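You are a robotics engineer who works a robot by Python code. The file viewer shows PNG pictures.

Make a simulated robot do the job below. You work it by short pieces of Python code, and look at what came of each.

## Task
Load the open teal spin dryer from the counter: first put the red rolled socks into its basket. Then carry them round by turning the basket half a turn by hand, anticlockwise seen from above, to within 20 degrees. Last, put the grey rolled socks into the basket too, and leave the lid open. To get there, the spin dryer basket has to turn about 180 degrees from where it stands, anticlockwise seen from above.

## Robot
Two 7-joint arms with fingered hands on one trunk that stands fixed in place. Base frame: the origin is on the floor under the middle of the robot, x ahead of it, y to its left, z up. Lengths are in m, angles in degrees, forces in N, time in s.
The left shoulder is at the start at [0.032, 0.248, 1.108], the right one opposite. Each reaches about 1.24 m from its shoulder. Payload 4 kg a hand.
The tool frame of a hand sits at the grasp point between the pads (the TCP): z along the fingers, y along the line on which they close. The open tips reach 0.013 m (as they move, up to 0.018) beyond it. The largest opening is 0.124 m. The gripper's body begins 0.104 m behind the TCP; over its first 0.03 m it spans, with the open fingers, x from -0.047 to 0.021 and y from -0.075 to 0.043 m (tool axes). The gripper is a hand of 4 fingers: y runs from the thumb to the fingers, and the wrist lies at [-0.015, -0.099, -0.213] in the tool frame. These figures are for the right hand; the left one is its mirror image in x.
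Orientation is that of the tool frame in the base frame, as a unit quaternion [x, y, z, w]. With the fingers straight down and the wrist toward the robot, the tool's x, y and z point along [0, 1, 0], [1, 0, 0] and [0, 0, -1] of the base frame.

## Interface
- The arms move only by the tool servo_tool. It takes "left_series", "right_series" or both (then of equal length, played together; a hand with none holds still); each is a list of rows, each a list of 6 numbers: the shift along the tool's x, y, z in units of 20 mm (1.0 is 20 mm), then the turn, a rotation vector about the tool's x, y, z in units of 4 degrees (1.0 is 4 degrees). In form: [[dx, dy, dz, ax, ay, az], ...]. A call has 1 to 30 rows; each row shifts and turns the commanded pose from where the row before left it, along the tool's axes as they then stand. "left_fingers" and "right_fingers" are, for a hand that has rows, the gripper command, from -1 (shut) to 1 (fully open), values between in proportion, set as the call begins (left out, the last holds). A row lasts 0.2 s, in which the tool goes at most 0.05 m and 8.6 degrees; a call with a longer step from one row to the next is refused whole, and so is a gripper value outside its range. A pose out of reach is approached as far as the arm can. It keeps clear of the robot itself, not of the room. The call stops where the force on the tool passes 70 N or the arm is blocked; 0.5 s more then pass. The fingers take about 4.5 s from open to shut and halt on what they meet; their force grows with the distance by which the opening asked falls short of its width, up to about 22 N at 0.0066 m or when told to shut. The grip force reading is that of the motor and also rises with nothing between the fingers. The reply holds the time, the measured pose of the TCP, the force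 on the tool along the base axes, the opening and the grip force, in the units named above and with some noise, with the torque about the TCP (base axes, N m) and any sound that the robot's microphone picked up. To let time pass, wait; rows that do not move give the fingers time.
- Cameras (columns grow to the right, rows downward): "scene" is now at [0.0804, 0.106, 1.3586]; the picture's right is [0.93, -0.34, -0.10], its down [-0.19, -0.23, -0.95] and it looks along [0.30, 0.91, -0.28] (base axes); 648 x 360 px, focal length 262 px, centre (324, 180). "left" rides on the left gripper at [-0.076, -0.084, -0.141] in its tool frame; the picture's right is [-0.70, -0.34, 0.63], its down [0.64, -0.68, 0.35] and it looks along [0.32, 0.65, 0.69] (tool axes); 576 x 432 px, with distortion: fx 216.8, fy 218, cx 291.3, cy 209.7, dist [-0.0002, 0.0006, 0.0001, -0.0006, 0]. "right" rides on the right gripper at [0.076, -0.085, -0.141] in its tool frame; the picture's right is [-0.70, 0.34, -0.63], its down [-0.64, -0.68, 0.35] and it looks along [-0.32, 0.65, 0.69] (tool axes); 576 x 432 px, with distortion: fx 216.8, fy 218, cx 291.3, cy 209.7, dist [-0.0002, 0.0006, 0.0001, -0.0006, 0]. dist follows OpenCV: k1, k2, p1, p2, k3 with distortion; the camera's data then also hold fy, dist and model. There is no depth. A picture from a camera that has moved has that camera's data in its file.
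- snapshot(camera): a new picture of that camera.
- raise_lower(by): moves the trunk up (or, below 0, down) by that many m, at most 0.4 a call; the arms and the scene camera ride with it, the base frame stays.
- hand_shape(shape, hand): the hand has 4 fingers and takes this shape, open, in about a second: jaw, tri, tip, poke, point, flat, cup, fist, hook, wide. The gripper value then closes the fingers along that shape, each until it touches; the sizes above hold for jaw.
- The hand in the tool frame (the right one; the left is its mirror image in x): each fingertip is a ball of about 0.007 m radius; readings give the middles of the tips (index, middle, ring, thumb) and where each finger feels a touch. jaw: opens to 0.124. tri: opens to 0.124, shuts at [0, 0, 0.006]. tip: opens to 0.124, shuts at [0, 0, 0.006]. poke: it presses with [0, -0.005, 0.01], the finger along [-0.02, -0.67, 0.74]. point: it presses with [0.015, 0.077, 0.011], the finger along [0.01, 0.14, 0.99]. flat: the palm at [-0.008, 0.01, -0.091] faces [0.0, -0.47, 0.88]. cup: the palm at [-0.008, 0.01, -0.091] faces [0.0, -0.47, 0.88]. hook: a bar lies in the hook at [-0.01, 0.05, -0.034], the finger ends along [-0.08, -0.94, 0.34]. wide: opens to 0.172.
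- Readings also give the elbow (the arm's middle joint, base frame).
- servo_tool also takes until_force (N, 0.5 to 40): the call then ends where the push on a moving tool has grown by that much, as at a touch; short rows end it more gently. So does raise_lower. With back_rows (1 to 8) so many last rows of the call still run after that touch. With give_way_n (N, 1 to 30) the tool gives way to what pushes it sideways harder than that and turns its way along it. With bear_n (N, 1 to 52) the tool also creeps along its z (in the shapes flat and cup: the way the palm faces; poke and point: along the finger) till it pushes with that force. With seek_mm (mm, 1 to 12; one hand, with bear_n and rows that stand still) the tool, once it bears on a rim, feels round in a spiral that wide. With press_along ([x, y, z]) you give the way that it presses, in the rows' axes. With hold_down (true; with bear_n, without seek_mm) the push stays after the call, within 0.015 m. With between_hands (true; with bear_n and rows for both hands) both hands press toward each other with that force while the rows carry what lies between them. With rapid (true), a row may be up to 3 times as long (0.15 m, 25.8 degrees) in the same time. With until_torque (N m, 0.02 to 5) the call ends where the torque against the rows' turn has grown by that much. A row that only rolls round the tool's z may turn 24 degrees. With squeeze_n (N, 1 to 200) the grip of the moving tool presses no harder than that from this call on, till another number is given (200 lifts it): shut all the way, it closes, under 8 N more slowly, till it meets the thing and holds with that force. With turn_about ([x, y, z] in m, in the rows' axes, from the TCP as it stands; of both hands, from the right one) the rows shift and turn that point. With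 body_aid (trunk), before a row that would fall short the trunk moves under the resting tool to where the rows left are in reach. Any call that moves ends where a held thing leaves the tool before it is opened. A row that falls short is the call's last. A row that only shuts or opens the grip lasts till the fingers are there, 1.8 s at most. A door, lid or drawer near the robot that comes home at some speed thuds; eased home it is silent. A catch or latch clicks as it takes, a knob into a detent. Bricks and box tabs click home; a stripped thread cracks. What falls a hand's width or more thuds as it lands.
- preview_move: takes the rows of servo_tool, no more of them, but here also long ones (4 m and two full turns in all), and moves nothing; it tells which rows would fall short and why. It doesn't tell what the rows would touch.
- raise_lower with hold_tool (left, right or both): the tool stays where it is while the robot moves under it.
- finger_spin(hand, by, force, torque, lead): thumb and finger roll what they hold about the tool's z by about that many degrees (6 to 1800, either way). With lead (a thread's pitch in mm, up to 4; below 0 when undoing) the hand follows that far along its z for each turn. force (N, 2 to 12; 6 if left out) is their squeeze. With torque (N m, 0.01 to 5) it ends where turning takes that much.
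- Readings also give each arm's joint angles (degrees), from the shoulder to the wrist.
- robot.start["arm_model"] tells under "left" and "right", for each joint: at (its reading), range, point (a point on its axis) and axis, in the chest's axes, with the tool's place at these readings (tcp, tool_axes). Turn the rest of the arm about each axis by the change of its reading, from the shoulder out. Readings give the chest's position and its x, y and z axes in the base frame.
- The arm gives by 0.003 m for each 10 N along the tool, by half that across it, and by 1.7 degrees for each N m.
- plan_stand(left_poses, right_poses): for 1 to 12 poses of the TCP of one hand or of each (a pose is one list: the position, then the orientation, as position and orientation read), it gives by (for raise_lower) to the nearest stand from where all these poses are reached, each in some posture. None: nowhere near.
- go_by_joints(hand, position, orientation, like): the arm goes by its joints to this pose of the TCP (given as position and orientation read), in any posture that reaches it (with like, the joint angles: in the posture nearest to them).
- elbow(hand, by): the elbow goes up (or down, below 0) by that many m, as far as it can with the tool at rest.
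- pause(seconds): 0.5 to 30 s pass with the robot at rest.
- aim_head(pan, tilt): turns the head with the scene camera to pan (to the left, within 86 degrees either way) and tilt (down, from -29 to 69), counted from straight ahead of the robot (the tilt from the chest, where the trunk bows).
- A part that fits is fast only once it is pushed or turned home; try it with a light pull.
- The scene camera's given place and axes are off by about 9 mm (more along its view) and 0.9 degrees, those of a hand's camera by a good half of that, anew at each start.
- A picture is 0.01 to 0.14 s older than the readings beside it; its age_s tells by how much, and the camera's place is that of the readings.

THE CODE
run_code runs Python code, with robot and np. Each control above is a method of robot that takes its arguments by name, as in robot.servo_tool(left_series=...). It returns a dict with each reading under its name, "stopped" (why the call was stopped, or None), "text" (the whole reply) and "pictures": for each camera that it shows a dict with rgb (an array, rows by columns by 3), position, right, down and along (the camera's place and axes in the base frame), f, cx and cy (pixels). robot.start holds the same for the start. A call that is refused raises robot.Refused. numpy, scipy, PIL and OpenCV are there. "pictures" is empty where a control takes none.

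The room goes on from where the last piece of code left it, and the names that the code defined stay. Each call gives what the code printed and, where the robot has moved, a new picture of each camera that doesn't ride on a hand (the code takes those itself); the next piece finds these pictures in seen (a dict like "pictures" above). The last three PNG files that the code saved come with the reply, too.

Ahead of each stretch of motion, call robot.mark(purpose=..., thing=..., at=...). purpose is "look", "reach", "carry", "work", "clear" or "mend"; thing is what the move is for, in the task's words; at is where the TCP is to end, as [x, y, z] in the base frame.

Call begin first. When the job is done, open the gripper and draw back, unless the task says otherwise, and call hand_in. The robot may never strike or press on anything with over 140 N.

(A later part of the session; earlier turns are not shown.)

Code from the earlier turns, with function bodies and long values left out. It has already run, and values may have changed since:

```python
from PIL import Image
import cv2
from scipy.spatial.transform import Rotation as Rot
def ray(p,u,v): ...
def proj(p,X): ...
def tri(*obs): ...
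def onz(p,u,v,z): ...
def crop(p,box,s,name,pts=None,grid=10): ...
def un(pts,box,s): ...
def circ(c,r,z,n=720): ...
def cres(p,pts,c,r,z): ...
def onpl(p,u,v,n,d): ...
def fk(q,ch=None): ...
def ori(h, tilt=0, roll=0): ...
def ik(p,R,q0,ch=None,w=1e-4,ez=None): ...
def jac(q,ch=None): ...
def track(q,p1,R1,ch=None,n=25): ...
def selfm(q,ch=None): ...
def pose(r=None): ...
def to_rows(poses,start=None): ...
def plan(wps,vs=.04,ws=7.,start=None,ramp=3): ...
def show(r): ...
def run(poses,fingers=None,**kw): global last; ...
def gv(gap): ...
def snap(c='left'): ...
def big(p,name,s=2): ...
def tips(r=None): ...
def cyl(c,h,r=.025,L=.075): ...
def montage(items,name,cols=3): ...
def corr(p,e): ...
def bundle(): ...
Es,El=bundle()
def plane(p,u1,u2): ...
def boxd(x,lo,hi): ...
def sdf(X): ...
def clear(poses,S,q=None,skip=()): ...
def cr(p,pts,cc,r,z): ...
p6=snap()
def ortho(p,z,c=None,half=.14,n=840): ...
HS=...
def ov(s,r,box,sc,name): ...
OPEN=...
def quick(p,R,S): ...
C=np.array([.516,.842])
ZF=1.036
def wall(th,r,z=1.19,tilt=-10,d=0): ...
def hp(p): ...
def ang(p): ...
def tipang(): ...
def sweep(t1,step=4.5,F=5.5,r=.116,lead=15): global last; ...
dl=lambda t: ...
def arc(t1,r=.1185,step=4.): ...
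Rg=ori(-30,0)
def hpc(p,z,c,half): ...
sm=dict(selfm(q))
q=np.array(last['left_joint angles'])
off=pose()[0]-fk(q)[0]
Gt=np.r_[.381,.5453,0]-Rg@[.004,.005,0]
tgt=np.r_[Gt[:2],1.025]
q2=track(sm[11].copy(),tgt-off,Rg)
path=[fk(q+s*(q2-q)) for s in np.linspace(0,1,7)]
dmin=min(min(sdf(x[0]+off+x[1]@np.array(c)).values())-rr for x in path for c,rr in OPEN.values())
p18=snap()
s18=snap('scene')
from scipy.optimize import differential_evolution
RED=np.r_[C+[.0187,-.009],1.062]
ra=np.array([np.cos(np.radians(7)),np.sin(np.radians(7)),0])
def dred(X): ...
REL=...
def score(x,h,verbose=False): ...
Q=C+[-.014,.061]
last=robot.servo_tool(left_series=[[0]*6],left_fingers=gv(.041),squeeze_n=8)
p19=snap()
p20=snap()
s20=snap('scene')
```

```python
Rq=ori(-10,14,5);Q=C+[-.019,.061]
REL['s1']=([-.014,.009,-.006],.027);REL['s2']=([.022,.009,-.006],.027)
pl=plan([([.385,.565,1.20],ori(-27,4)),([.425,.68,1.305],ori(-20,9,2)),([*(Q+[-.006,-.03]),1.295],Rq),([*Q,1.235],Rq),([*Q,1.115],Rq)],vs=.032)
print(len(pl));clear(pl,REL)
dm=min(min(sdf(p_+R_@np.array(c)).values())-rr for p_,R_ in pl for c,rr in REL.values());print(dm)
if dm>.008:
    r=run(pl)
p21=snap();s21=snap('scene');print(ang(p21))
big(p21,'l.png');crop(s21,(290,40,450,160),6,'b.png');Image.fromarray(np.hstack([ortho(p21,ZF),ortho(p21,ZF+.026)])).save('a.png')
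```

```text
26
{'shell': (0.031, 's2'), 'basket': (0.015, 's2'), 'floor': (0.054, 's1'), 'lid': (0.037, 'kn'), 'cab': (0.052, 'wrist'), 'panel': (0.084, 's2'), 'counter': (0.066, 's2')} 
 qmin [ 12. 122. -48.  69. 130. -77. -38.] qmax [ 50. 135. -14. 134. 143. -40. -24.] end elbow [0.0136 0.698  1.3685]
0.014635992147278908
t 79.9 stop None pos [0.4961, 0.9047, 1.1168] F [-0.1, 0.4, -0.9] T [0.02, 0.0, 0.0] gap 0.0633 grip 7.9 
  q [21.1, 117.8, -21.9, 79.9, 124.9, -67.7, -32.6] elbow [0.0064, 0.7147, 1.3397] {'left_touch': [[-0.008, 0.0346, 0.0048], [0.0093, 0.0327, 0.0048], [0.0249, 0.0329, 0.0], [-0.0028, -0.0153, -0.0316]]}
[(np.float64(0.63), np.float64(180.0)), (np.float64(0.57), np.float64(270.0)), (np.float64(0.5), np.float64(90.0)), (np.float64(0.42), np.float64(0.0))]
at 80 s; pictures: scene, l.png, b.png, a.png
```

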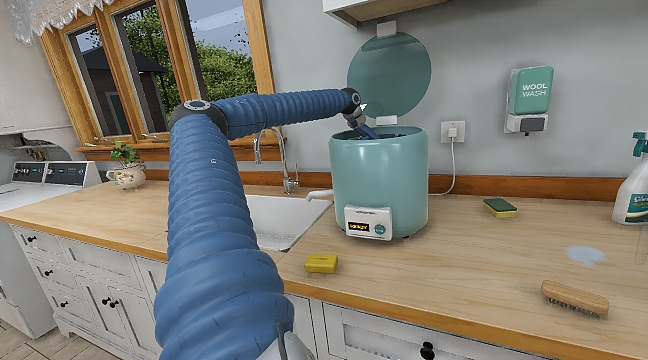

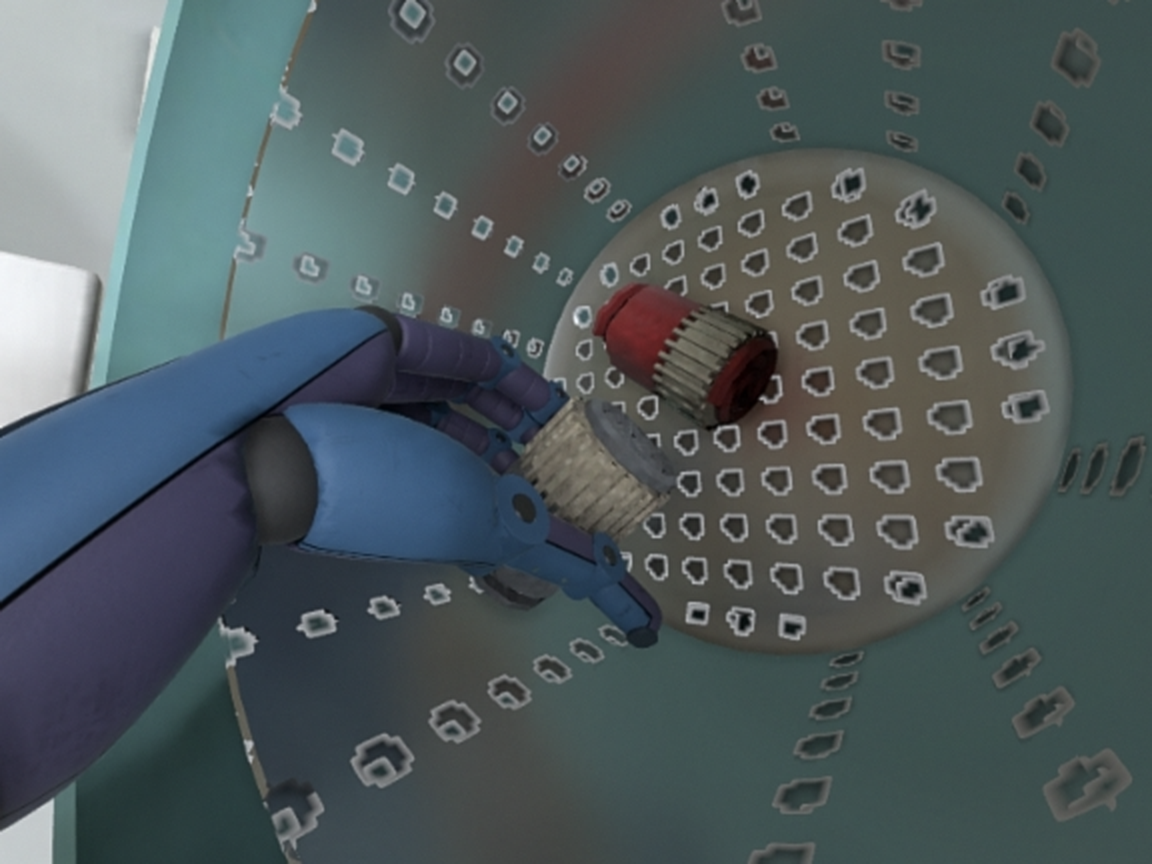

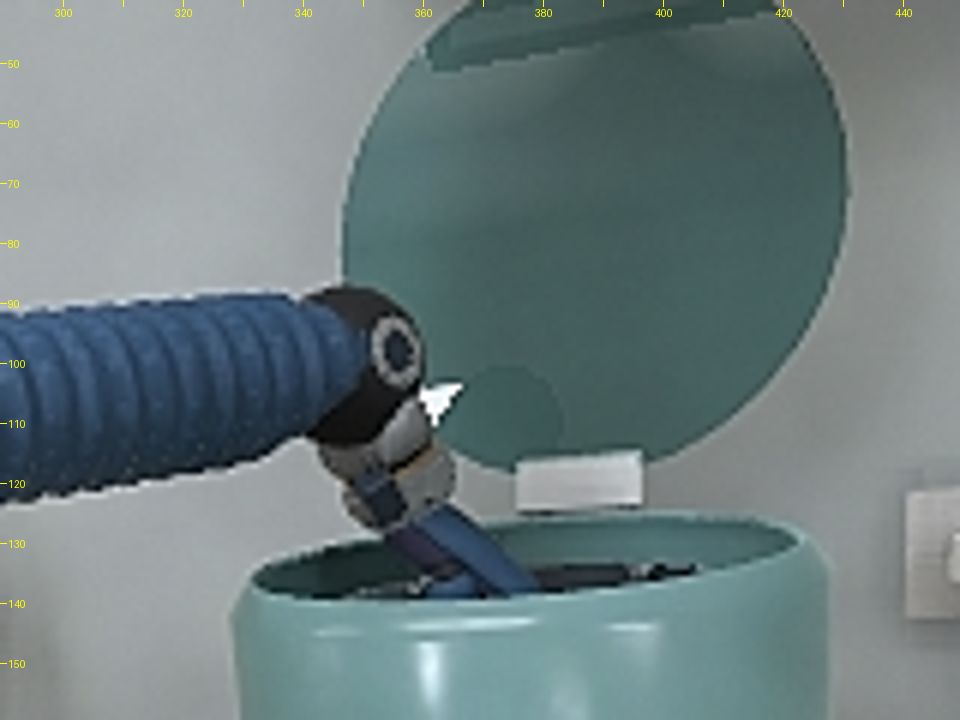

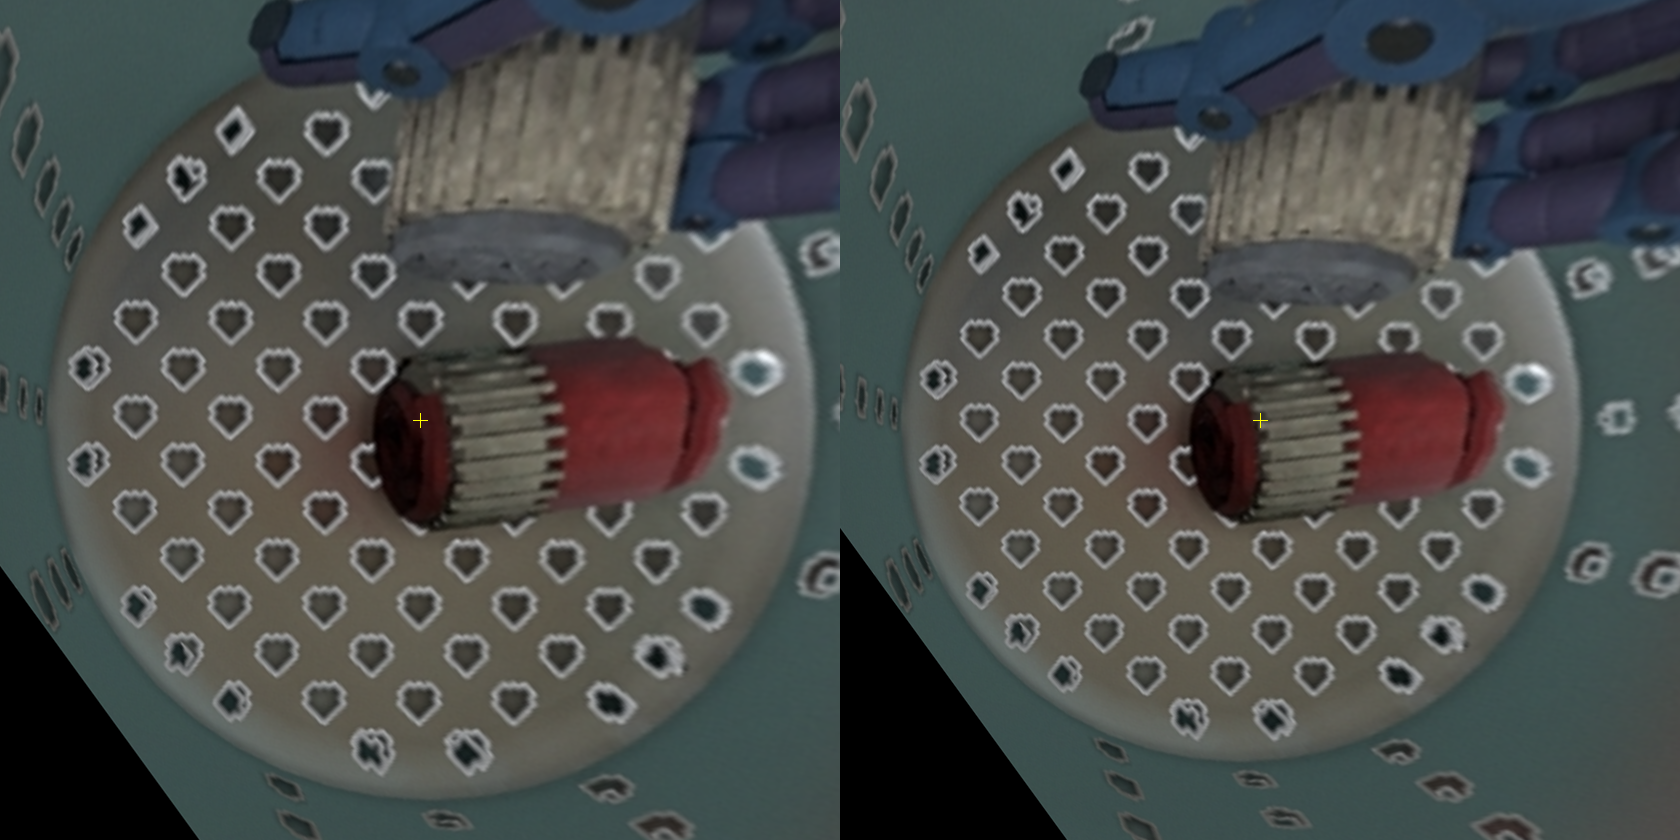

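```python
r=run(plan([([*Q,1.0625],Rq)],vs=.005,ramp=1),until_force=3)
if np.linalg.norm(last['left_ft_force'])<6 and last['left_position'][2]<1.075:
    robot.mark(purpose='clear',thing='grey rolled socks',at=[.42,.62,1.33])
    last=robot.servo_tool(left_series=[[0]*6],left_fingers=gv(.084));show(last);print(last['left_fingertips'])
p22=snap();s22=snap('scene');print(ang(p22))
big(p22,'l.png');crop(s22,(290,60,450,160),6,'b.png')
```

```text
t 82.7 stop stopped in row 11 (left hand): the force on the tool changed by as much as was asked; the commanded pose now lies on the row's line, as far along as the tool got pos [0.4983, 0.9016, 1.065] F [0.5, 0.2, 0.1] T [-0.03, -0.01, 0.01] gap 0.064 grip 8.5 
  q [22.9, 115.9, -26.2, 82.7, 123.1, -63.8, -31.9] elbow [0.0002, 0.7251, 1.3199] {'left_touch': [[-0.0096, 0.0346, 0.0051], [0.0086, 0.0332, 0.0037], [0.0247, 0.0309, 0.0003], [-0.0033, -0.0146, -0.0328]]}
t 84.0 stop None pos [0.4982, 0.9016, 1.065] F [-0.2, -0.3, -0.4] T [0.03, 0.0, 0.0] gap 0.0845 grip 0.0 
  q [22.9, 116.0, -26.2, 82.8, 123.0, -63.7, -31.8] elbow [0.0002, 0.7251, 1.3199] {}
[[-0.0079, 0.0481, 0.0053], [0.009, 0.0488, 0.0052], [0.0265, 0.0501, 0.0003], [0.0001, -0.0502, 0.0039]]
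[(np.float64(0.5), np.float64(269.0)), (np.float64(0.49), np.float64(179.0)), (np.float64(0.39), np.float64(89.0)), (np.float64(0.38), np.float64(-1.0))]
at 84 s; pictures: scene, l.png, b.png
```

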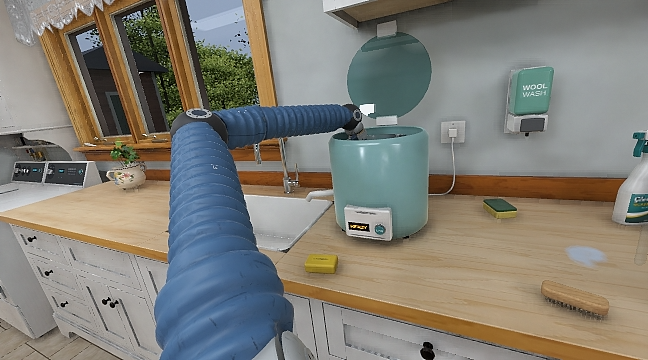

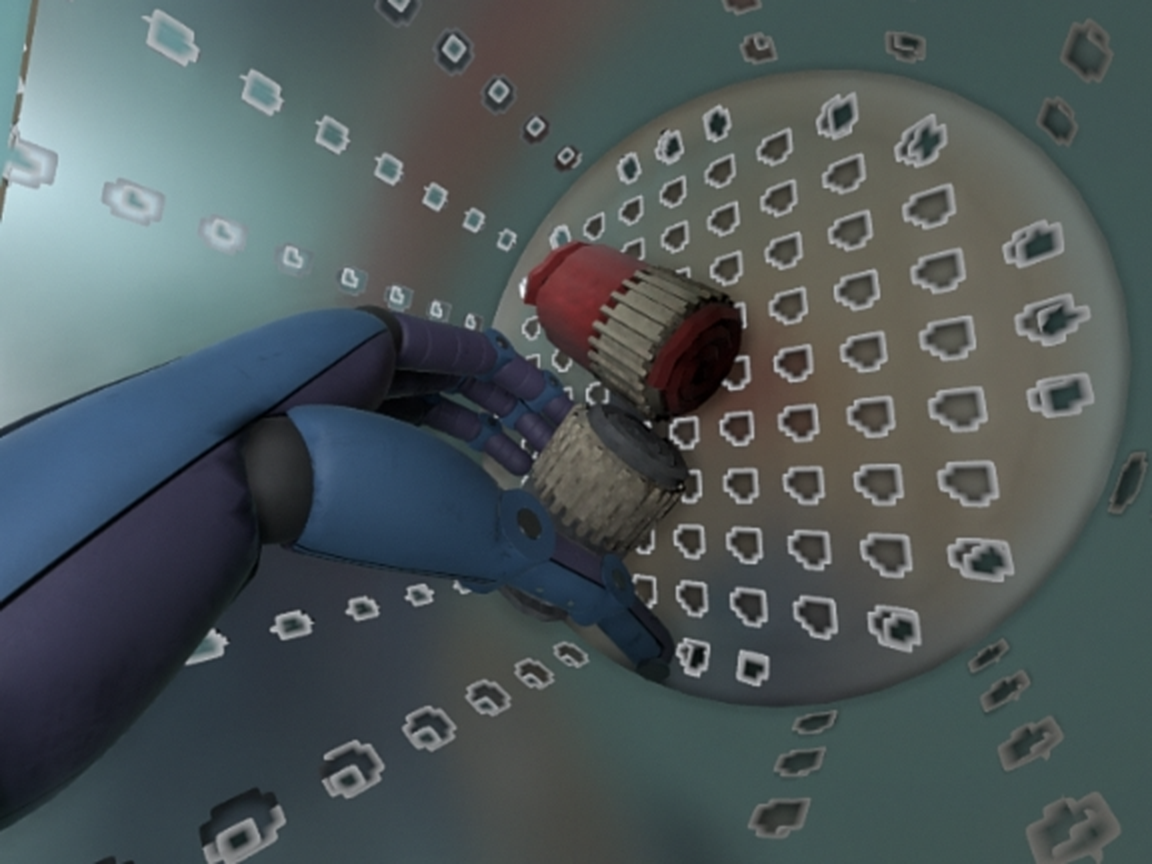

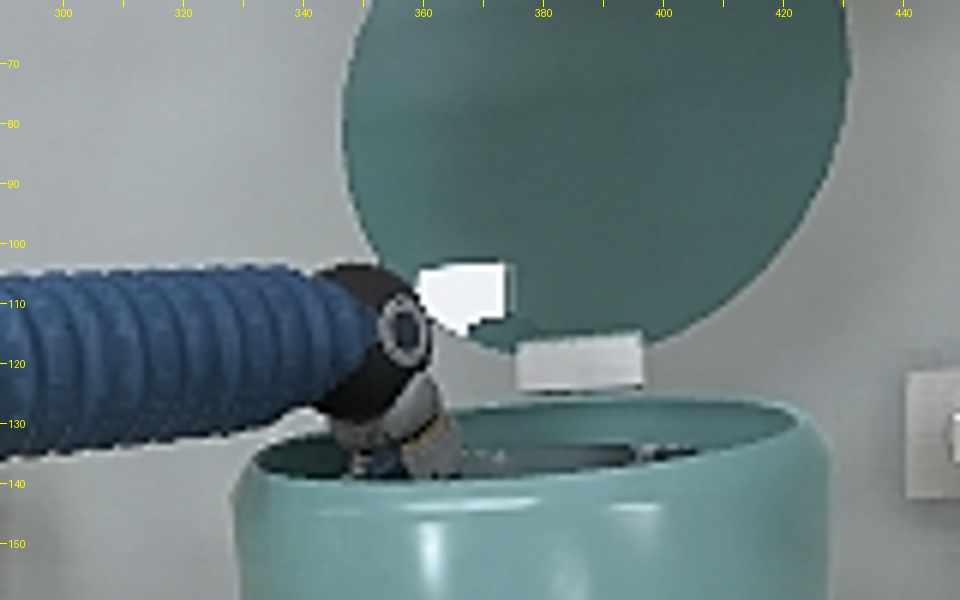

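```python
p,R=pose()
r=run(plan([(p+[.004,-.001,.04],Rq),([.503,.89,1.2],ori(-10,12,3)),([.497,.86,1.295],ori(-10,10,0))],vs=.03))
p23=snap();A=ang(p23);print(A)
crop(p23,(200,60,576,432),3,'l.png',grid=0);Image.fromarray(np.hstack([ortho(p6,ZF),ortho(p23,ZF)])).save('a.png')
if not r['stopped'] and min(abs(x[1]-180) for x in A)<8:
    pl=plan([([.47,.77,1.32],ori(-8,7)),([.41,.60,1.35],ori(-3,3))],vs=.035)
    robot.mark(purpose='clear',thing='spin dryer',at=[.41,.60,1.35])
    r=run(pl,fingers=1)
s24=snap('scene')
Image.fromarray(np.vstack([p0_scene['rgb'][:,280:],s24['rgb'][:,280:]])).resize((368*2,720*2),Image.LANCZOS).save('c.png')
```

```text
t 86.5 stop None pos [0.4941, 0.8601, 1.2935] F [-0.3, 0.5, -0.4] T [0.02, 0.02, 0.0] gap 0.0845 grip 0.0 
  q [17.4, 123.5, -8.5, 71.1, 134.1, -80.6, -31.1] elbow [0.0125, 0.6864, 1.3919] {}
[(np.float64(0.62), np.float64(178.0)), (np.float64(0.59), np.float64(268.0)), (np.float64(0.51), np.float64(-2.0)), (np.float64(0.5), np.float64(88.0))]
t 89.0 stop None pos [0.4092, 0.6008, 1.35] F [-0.3, -0.6, 0.2] T [-0.04, -0.01, 0.05] gap 0.1157 grip 0.0 
  q [41.3, 131.3, -9.0, 106.7, 130.4, -73.0, 3.8] elbow [-0.1352, 0.6404, 1.4065] {}
at 89 s; pictures: scene, l.png, a.png, c.png
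```

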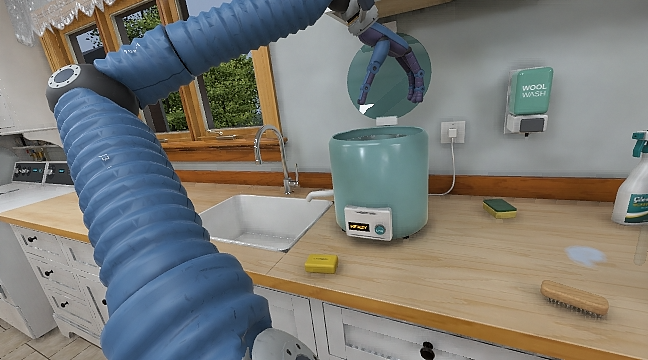

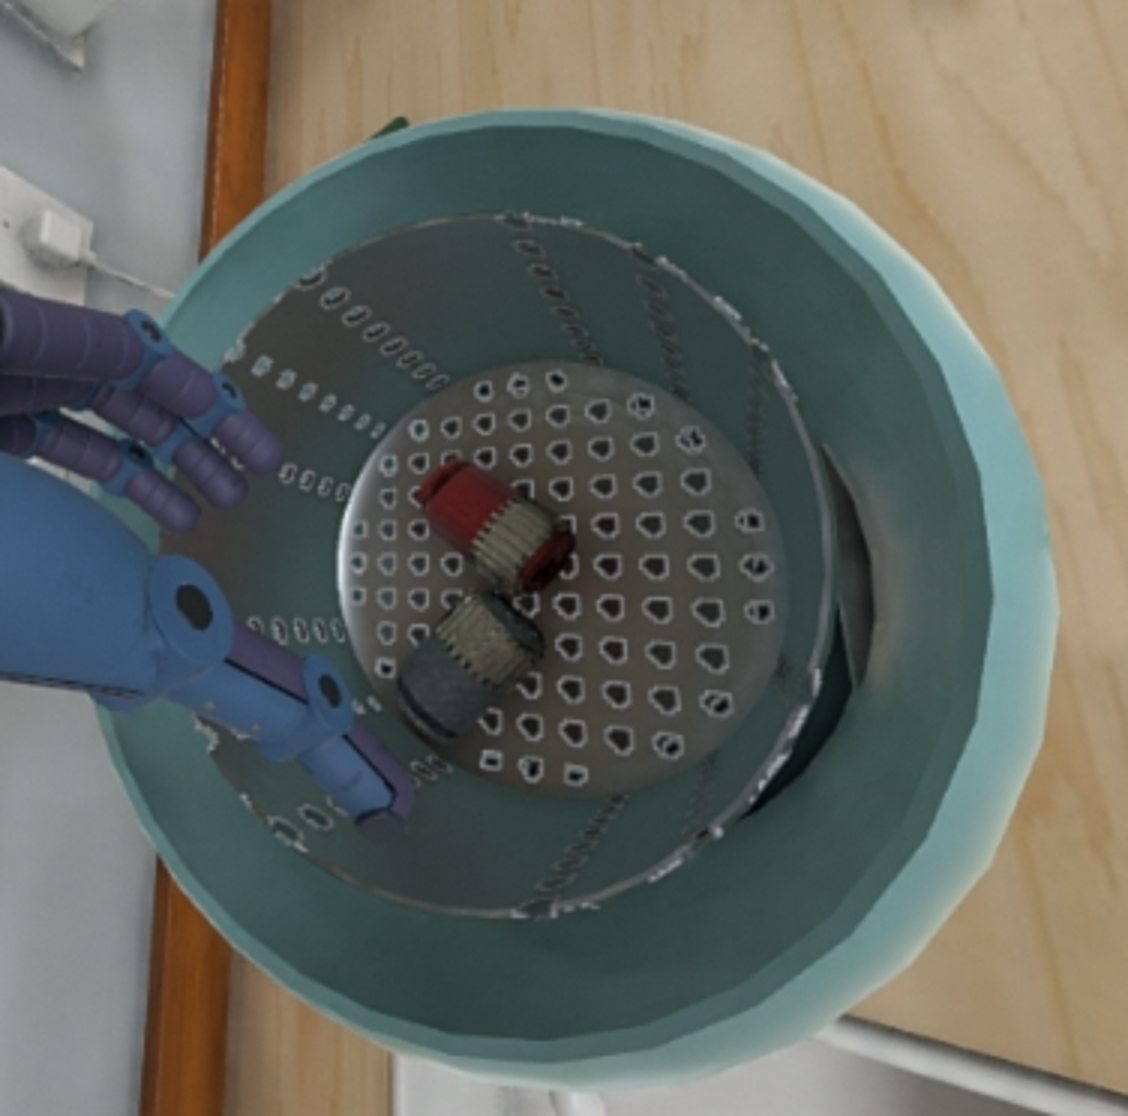

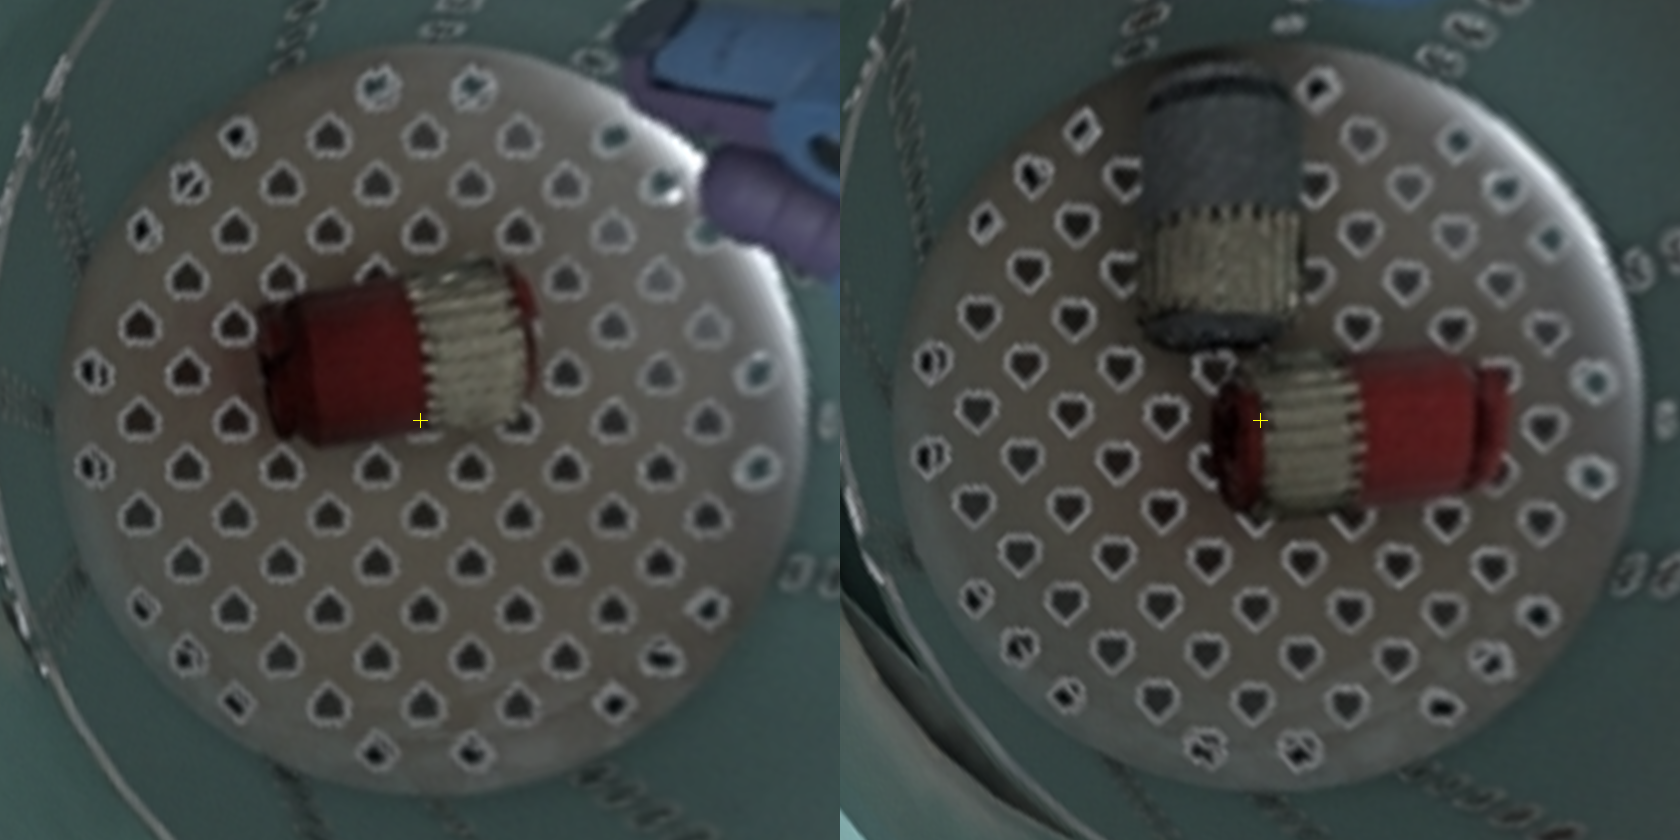

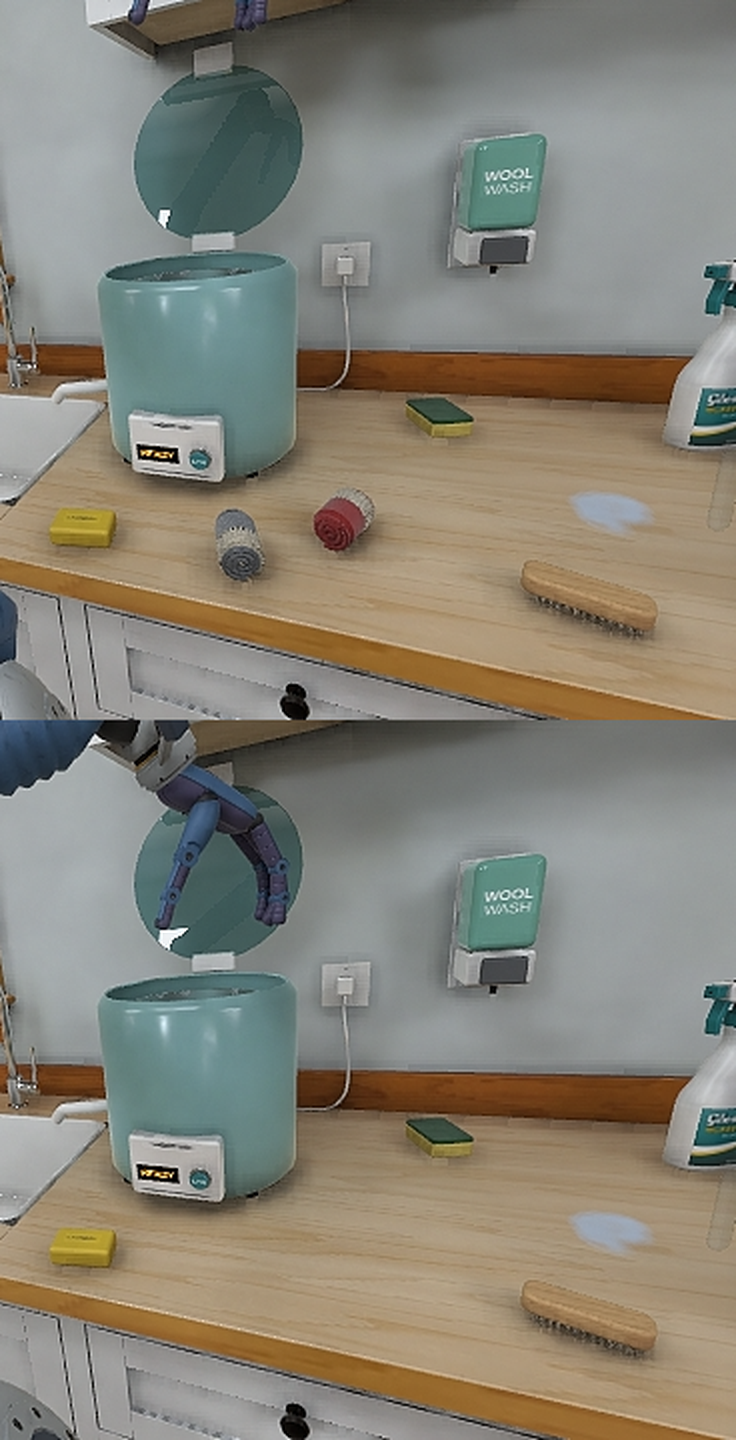

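```python
def unwrap(p):
    t=np.radians(np.linspace(150,-30,1080));z=np.linspace(1.225,1.10,360);T,Z=np.meshgrid(t,z)
    uv=proj(corr(p,El),np.c_[C[0]+.121*np.cos(T.ravel()),C[1]+.121*np.sin(T.ravel()),Z.ravel()]).reshape(360,1080,2).astype(np.float32)
    return cv2.remap(np.ascontiguousarray(p['rgb']),uv[...,0],uv[...,1],cv2.INTER_CUBIC)
p25=snap()
Image.fromarray(np.vstack([unwrap(p23),unwrap(p25)])).save('a.png');big(p25,'l.png')
```

```text
at 91 s; pictures: a.png, l.png
```

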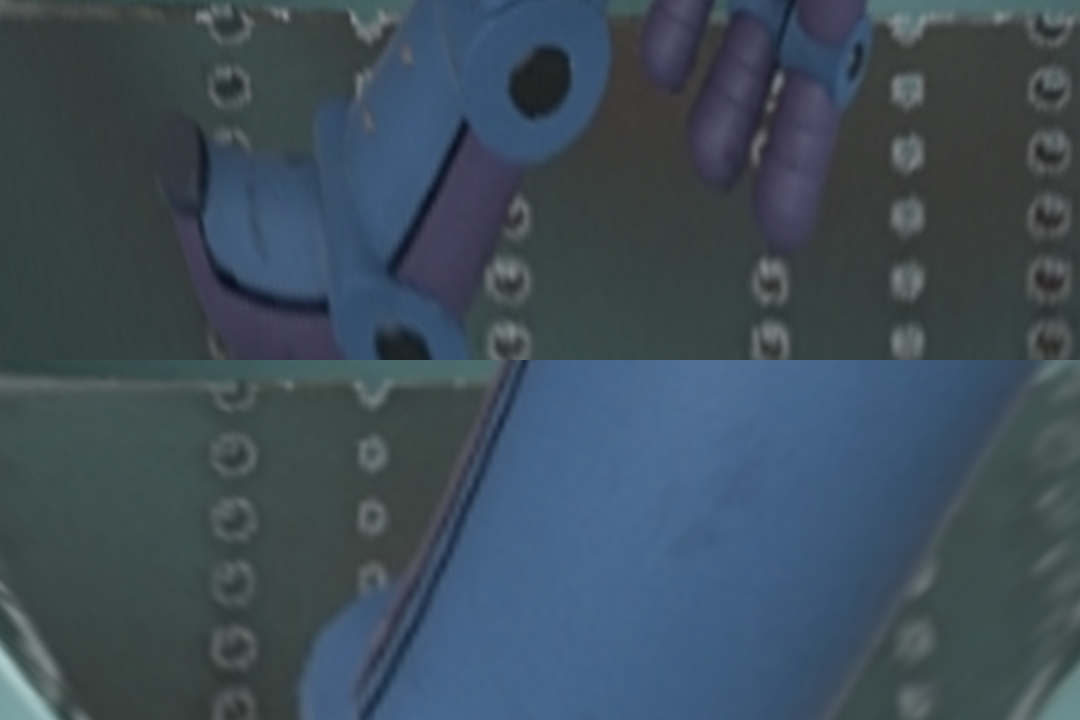

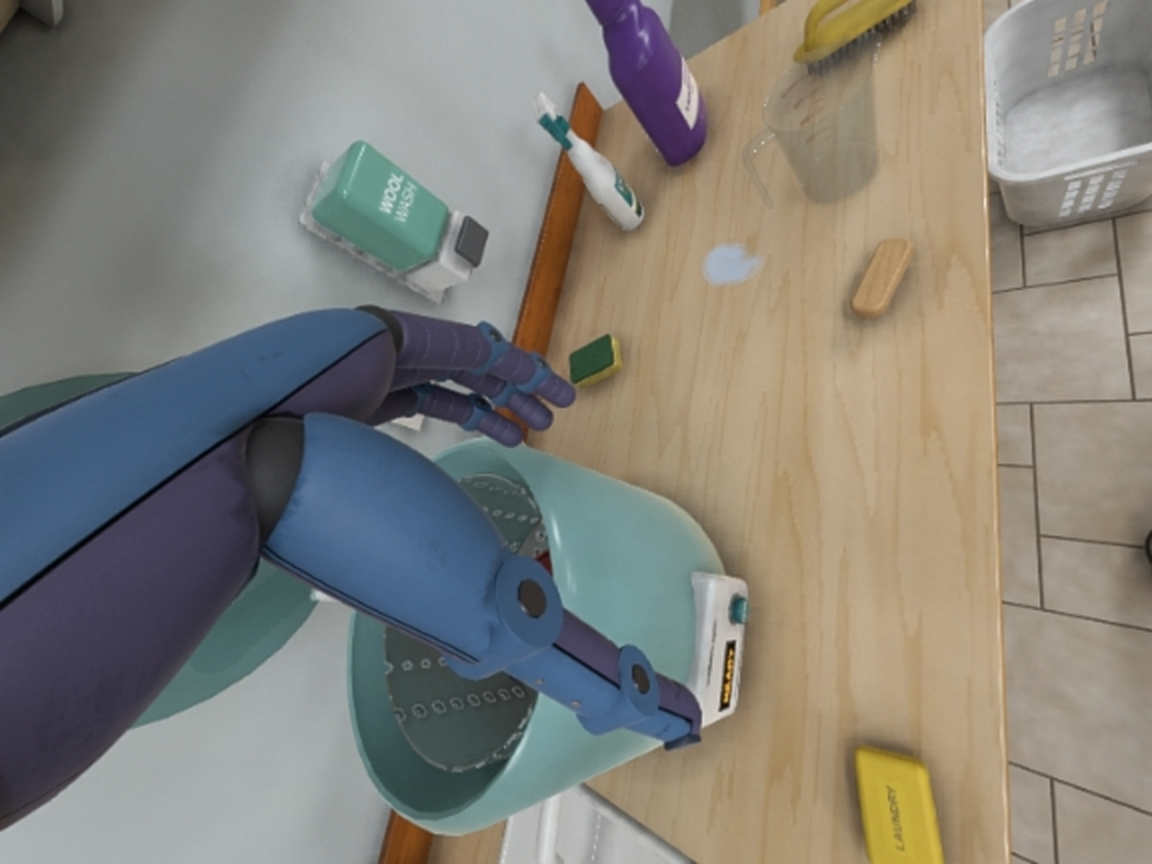

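Request:
hand_in()

```text
Handed in.
```

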